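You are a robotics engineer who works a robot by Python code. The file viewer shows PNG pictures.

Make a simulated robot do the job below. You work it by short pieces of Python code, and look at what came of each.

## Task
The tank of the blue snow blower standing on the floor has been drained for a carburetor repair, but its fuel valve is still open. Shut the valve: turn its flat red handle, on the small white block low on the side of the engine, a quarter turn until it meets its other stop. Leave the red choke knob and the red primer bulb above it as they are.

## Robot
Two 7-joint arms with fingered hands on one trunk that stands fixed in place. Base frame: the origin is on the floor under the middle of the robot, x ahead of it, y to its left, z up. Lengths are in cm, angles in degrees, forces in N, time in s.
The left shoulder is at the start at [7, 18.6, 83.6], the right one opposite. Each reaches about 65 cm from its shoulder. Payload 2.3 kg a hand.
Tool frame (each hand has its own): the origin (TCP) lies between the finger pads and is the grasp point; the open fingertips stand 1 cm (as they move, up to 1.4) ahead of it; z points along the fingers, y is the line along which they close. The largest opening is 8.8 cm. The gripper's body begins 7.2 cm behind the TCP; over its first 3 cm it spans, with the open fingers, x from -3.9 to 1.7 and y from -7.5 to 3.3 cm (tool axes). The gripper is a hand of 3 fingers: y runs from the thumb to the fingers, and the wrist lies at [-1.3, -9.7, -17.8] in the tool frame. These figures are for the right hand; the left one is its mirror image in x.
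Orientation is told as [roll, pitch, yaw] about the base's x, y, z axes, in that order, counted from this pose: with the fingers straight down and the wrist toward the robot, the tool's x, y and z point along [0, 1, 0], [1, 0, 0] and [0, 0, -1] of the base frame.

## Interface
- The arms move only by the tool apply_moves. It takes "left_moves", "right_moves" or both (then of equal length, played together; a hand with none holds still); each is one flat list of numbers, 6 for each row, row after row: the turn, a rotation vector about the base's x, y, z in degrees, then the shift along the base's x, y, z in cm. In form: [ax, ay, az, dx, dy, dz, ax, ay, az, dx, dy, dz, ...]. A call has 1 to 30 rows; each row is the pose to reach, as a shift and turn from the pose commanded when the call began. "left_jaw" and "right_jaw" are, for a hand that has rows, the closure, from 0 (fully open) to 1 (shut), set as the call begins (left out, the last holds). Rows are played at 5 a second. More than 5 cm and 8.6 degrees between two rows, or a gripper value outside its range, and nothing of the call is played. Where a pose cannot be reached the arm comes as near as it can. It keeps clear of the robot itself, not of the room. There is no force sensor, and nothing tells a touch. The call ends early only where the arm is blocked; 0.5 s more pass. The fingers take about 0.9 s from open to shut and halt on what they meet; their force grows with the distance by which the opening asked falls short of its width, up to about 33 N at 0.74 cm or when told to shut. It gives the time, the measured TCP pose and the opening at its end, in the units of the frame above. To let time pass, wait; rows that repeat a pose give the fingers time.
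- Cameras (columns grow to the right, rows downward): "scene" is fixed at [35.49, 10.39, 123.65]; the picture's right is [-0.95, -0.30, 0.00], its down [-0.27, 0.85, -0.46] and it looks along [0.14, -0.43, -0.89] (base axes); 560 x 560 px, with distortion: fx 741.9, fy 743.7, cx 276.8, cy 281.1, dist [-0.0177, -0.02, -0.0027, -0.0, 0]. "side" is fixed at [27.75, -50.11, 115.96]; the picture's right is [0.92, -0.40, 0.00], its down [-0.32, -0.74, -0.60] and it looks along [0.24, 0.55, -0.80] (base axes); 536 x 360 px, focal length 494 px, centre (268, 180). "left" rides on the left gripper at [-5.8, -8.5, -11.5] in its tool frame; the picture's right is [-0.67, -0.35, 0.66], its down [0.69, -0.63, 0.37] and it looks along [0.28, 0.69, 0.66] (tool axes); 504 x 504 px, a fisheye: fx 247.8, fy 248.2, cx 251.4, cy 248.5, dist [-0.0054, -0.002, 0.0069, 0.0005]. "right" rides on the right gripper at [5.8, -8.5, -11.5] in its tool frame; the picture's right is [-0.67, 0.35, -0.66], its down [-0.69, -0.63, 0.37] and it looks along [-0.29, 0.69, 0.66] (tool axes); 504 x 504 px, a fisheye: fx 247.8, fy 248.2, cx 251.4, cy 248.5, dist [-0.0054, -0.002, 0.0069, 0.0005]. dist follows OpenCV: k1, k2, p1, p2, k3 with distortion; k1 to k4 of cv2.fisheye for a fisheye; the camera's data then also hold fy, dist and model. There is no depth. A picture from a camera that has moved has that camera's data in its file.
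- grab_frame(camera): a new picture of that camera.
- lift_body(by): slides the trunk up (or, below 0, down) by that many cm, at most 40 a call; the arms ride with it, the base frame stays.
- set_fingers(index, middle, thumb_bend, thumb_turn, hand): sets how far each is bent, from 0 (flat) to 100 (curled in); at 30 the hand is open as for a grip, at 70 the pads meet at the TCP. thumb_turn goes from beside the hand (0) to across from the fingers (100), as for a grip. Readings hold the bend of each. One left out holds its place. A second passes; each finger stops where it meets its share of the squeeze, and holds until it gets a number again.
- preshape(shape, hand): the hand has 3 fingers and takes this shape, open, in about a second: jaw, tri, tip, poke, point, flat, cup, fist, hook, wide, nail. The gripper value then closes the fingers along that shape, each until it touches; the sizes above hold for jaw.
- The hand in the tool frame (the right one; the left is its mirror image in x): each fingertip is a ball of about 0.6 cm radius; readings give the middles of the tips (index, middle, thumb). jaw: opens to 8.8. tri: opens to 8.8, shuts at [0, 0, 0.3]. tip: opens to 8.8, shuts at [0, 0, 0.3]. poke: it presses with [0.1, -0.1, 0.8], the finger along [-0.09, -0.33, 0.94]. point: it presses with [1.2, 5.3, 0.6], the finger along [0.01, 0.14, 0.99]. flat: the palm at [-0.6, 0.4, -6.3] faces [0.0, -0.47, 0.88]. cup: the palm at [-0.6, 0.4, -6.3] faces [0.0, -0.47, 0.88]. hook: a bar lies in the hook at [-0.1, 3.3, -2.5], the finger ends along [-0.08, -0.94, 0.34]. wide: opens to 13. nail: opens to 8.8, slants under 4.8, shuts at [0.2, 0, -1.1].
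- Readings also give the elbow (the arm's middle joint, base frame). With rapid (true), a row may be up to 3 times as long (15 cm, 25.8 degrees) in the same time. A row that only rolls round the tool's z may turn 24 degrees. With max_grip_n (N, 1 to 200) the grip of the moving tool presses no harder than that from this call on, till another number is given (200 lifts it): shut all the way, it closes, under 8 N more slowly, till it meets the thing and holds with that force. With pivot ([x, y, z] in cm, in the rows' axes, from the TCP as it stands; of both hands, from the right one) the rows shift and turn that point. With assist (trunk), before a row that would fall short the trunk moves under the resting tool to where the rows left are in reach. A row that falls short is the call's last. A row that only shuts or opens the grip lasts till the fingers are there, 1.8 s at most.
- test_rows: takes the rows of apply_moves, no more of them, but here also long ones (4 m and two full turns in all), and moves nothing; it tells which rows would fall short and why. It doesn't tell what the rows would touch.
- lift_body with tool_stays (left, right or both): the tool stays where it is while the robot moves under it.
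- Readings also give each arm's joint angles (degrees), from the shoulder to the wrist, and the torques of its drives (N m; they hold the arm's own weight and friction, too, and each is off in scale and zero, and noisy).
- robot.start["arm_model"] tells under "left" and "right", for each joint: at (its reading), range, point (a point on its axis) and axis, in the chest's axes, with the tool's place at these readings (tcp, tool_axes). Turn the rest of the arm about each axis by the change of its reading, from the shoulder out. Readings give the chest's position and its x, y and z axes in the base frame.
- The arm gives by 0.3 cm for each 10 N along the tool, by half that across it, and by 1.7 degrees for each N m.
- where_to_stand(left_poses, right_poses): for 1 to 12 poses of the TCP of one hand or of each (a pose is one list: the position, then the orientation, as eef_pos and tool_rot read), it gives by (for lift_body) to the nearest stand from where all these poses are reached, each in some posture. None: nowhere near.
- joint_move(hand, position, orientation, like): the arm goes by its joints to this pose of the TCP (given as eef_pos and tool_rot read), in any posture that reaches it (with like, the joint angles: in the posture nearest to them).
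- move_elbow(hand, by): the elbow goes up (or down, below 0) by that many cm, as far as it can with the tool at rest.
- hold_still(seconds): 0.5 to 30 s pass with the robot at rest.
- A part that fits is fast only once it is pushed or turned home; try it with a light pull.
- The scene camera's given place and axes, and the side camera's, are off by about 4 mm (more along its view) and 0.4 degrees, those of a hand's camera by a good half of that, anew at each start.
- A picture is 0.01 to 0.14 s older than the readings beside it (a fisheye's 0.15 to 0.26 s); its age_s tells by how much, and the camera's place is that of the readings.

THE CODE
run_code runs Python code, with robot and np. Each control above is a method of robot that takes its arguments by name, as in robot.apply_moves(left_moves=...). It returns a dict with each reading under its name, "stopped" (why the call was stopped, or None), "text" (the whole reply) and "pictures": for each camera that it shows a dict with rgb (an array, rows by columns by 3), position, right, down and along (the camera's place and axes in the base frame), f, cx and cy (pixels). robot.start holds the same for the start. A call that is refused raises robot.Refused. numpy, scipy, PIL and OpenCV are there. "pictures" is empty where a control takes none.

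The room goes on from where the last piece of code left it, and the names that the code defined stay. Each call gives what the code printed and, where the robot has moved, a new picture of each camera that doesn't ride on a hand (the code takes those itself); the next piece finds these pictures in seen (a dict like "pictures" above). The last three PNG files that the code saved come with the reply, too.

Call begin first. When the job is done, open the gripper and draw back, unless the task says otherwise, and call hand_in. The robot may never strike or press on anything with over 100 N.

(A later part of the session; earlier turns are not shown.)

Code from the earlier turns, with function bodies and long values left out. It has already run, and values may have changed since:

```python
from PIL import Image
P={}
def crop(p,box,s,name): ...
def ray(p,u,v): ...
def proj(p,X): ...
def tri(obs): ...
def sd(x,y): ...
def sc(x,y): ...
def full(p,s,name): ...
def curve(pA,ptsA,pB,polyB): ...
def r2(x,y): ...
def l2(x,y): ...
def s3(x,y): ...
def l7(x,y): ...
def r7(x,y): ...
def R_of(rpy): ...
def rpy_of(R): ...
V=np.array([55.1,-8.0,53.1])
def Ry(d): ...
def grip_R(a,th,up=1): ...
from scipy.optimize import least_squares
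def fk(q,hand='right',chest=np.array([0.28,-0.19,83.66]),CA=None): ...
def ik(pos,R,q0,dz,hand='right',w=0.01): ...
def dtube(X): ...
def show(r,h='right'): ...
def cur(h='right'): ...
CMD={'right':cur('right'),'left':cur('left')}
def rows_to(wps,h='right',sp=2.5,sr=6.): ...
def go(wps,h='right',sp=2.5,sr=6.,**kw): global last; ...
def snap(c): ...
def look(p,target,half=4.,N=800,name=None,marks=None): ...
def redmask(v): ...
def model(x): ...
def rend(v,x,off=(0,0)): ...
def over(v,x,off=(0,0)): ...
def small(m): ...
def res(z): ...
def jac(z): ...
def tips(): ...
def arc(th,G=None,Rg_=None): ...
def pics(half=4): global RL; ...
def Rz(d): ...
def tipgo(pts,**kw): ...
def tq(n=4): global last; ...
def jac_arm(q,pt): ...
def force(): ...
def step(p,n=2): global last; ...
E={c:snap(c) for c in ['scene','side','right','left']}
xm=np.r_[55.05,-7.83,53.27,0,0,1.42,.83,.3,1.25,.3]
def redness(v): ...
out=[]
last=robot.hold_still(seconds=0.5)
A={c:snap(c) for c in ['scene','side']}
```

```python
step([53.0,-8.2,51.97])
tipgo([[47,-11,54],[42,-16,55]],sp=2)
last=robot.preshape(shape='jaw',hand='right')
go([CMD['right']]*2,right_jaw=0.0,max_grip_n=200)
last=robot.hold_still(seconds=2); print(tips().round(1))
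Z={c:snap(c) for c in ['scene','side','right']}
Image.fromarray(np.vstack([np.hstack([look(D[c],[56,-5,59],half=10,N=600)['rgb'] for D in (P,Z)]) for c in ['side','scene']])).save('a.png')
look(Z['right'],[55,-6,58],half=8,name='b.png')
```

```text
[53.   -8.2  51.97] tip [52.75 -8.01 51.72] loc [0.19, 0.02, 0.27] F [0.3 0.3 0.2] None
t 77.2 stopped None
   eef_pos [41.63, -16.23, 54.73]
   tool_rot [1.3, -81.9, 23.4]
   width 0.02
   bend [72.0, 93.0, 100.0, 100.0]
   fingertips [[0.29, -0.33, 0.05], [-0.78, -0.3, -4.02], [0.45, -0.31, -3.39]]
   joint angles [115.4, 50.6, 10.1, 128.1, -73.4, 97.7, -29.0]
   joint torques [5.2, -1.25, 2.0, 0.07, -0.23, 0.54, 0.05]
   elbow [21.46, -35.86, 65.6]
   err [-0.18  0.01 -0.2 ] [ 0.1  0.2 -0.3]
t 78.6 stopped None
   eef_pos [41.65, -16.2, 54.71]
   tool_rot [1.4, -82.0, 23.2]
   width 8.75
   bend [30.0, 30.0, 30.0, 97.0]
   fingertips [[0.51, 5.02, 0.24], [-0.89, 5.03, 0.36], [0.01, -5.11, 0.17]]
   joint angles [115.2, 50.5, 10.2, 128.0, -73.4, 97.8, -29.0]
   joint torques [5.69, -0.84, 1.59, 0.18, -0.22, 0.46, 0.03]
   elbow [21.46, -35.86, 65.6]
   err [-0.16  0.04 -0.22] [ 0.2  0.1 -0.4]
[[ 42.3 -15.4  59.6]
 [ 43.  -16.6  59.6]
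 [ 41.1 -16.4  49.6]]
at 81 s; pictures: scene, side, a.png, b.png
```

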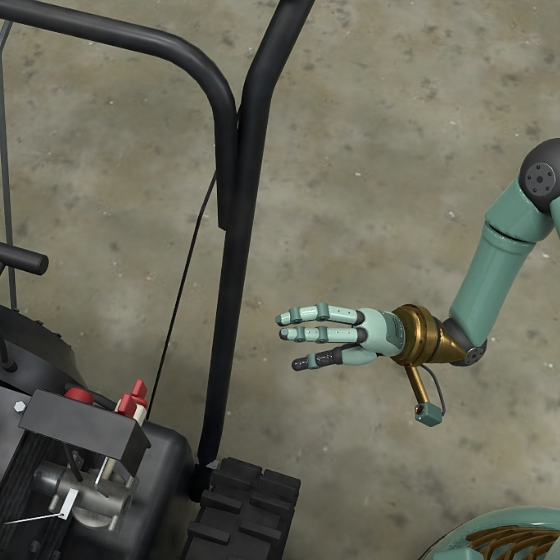

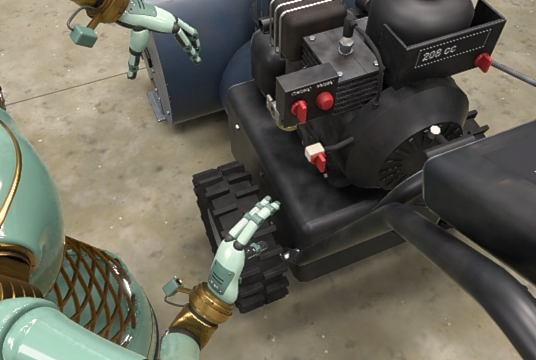

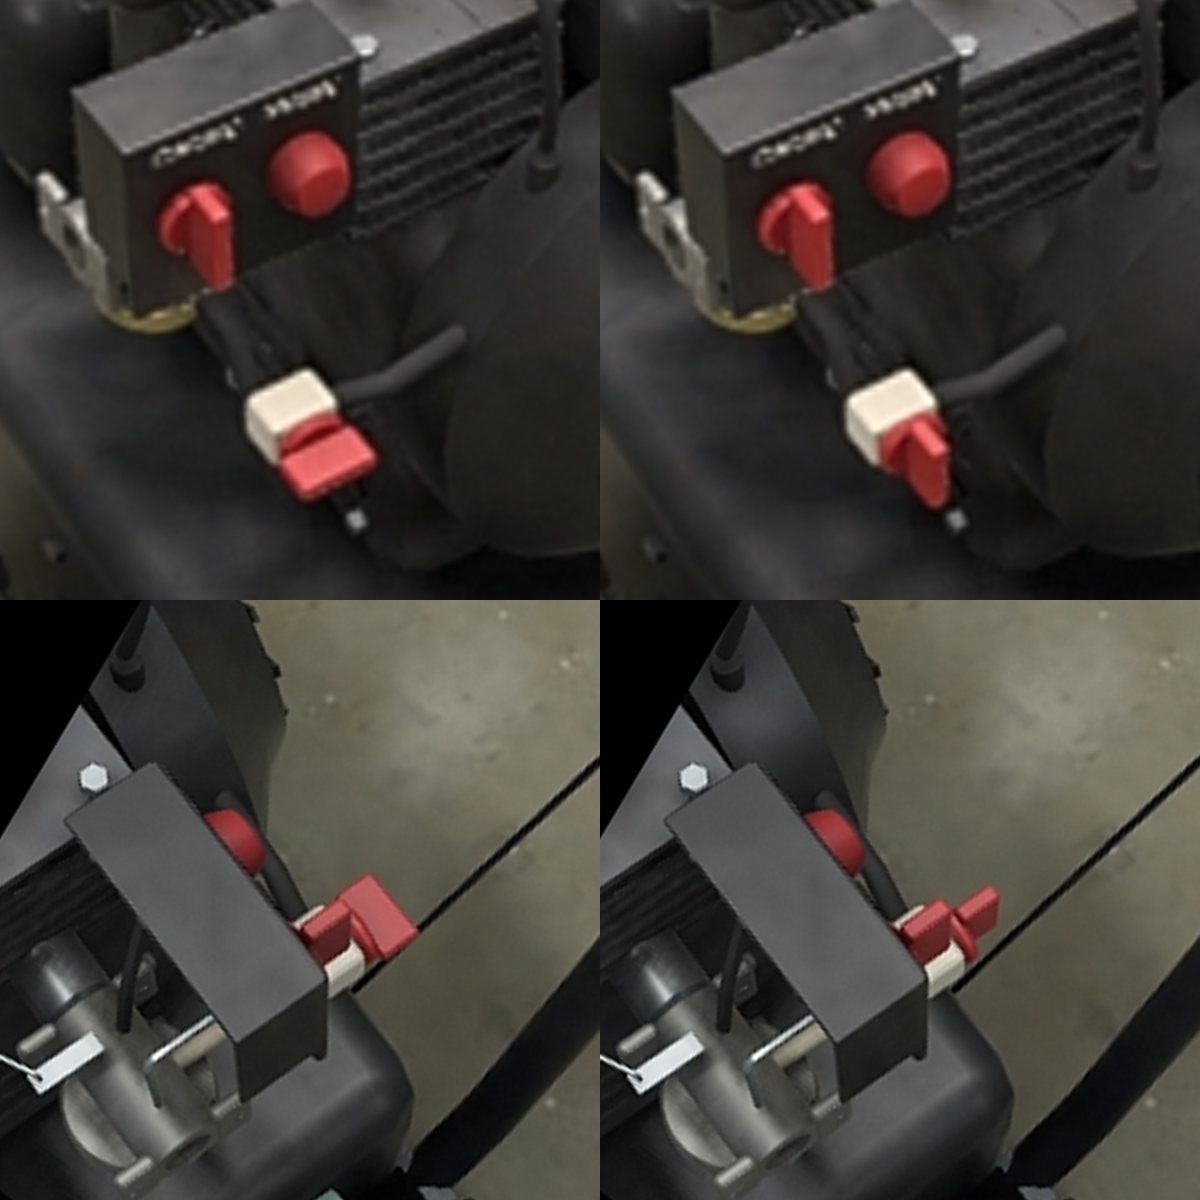

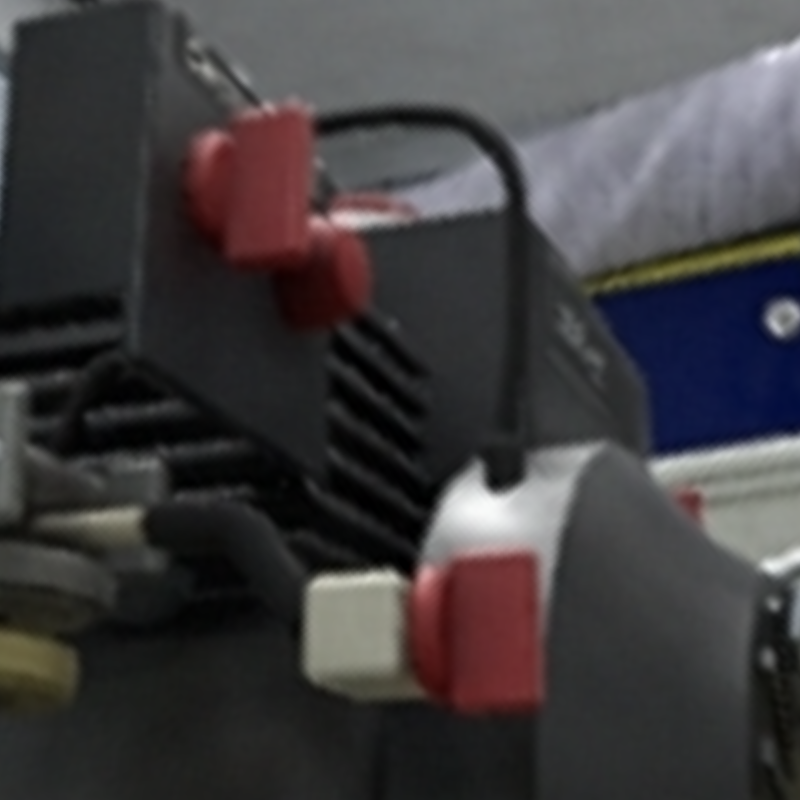

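Request:
hand_in()

```text
Handed in.
```

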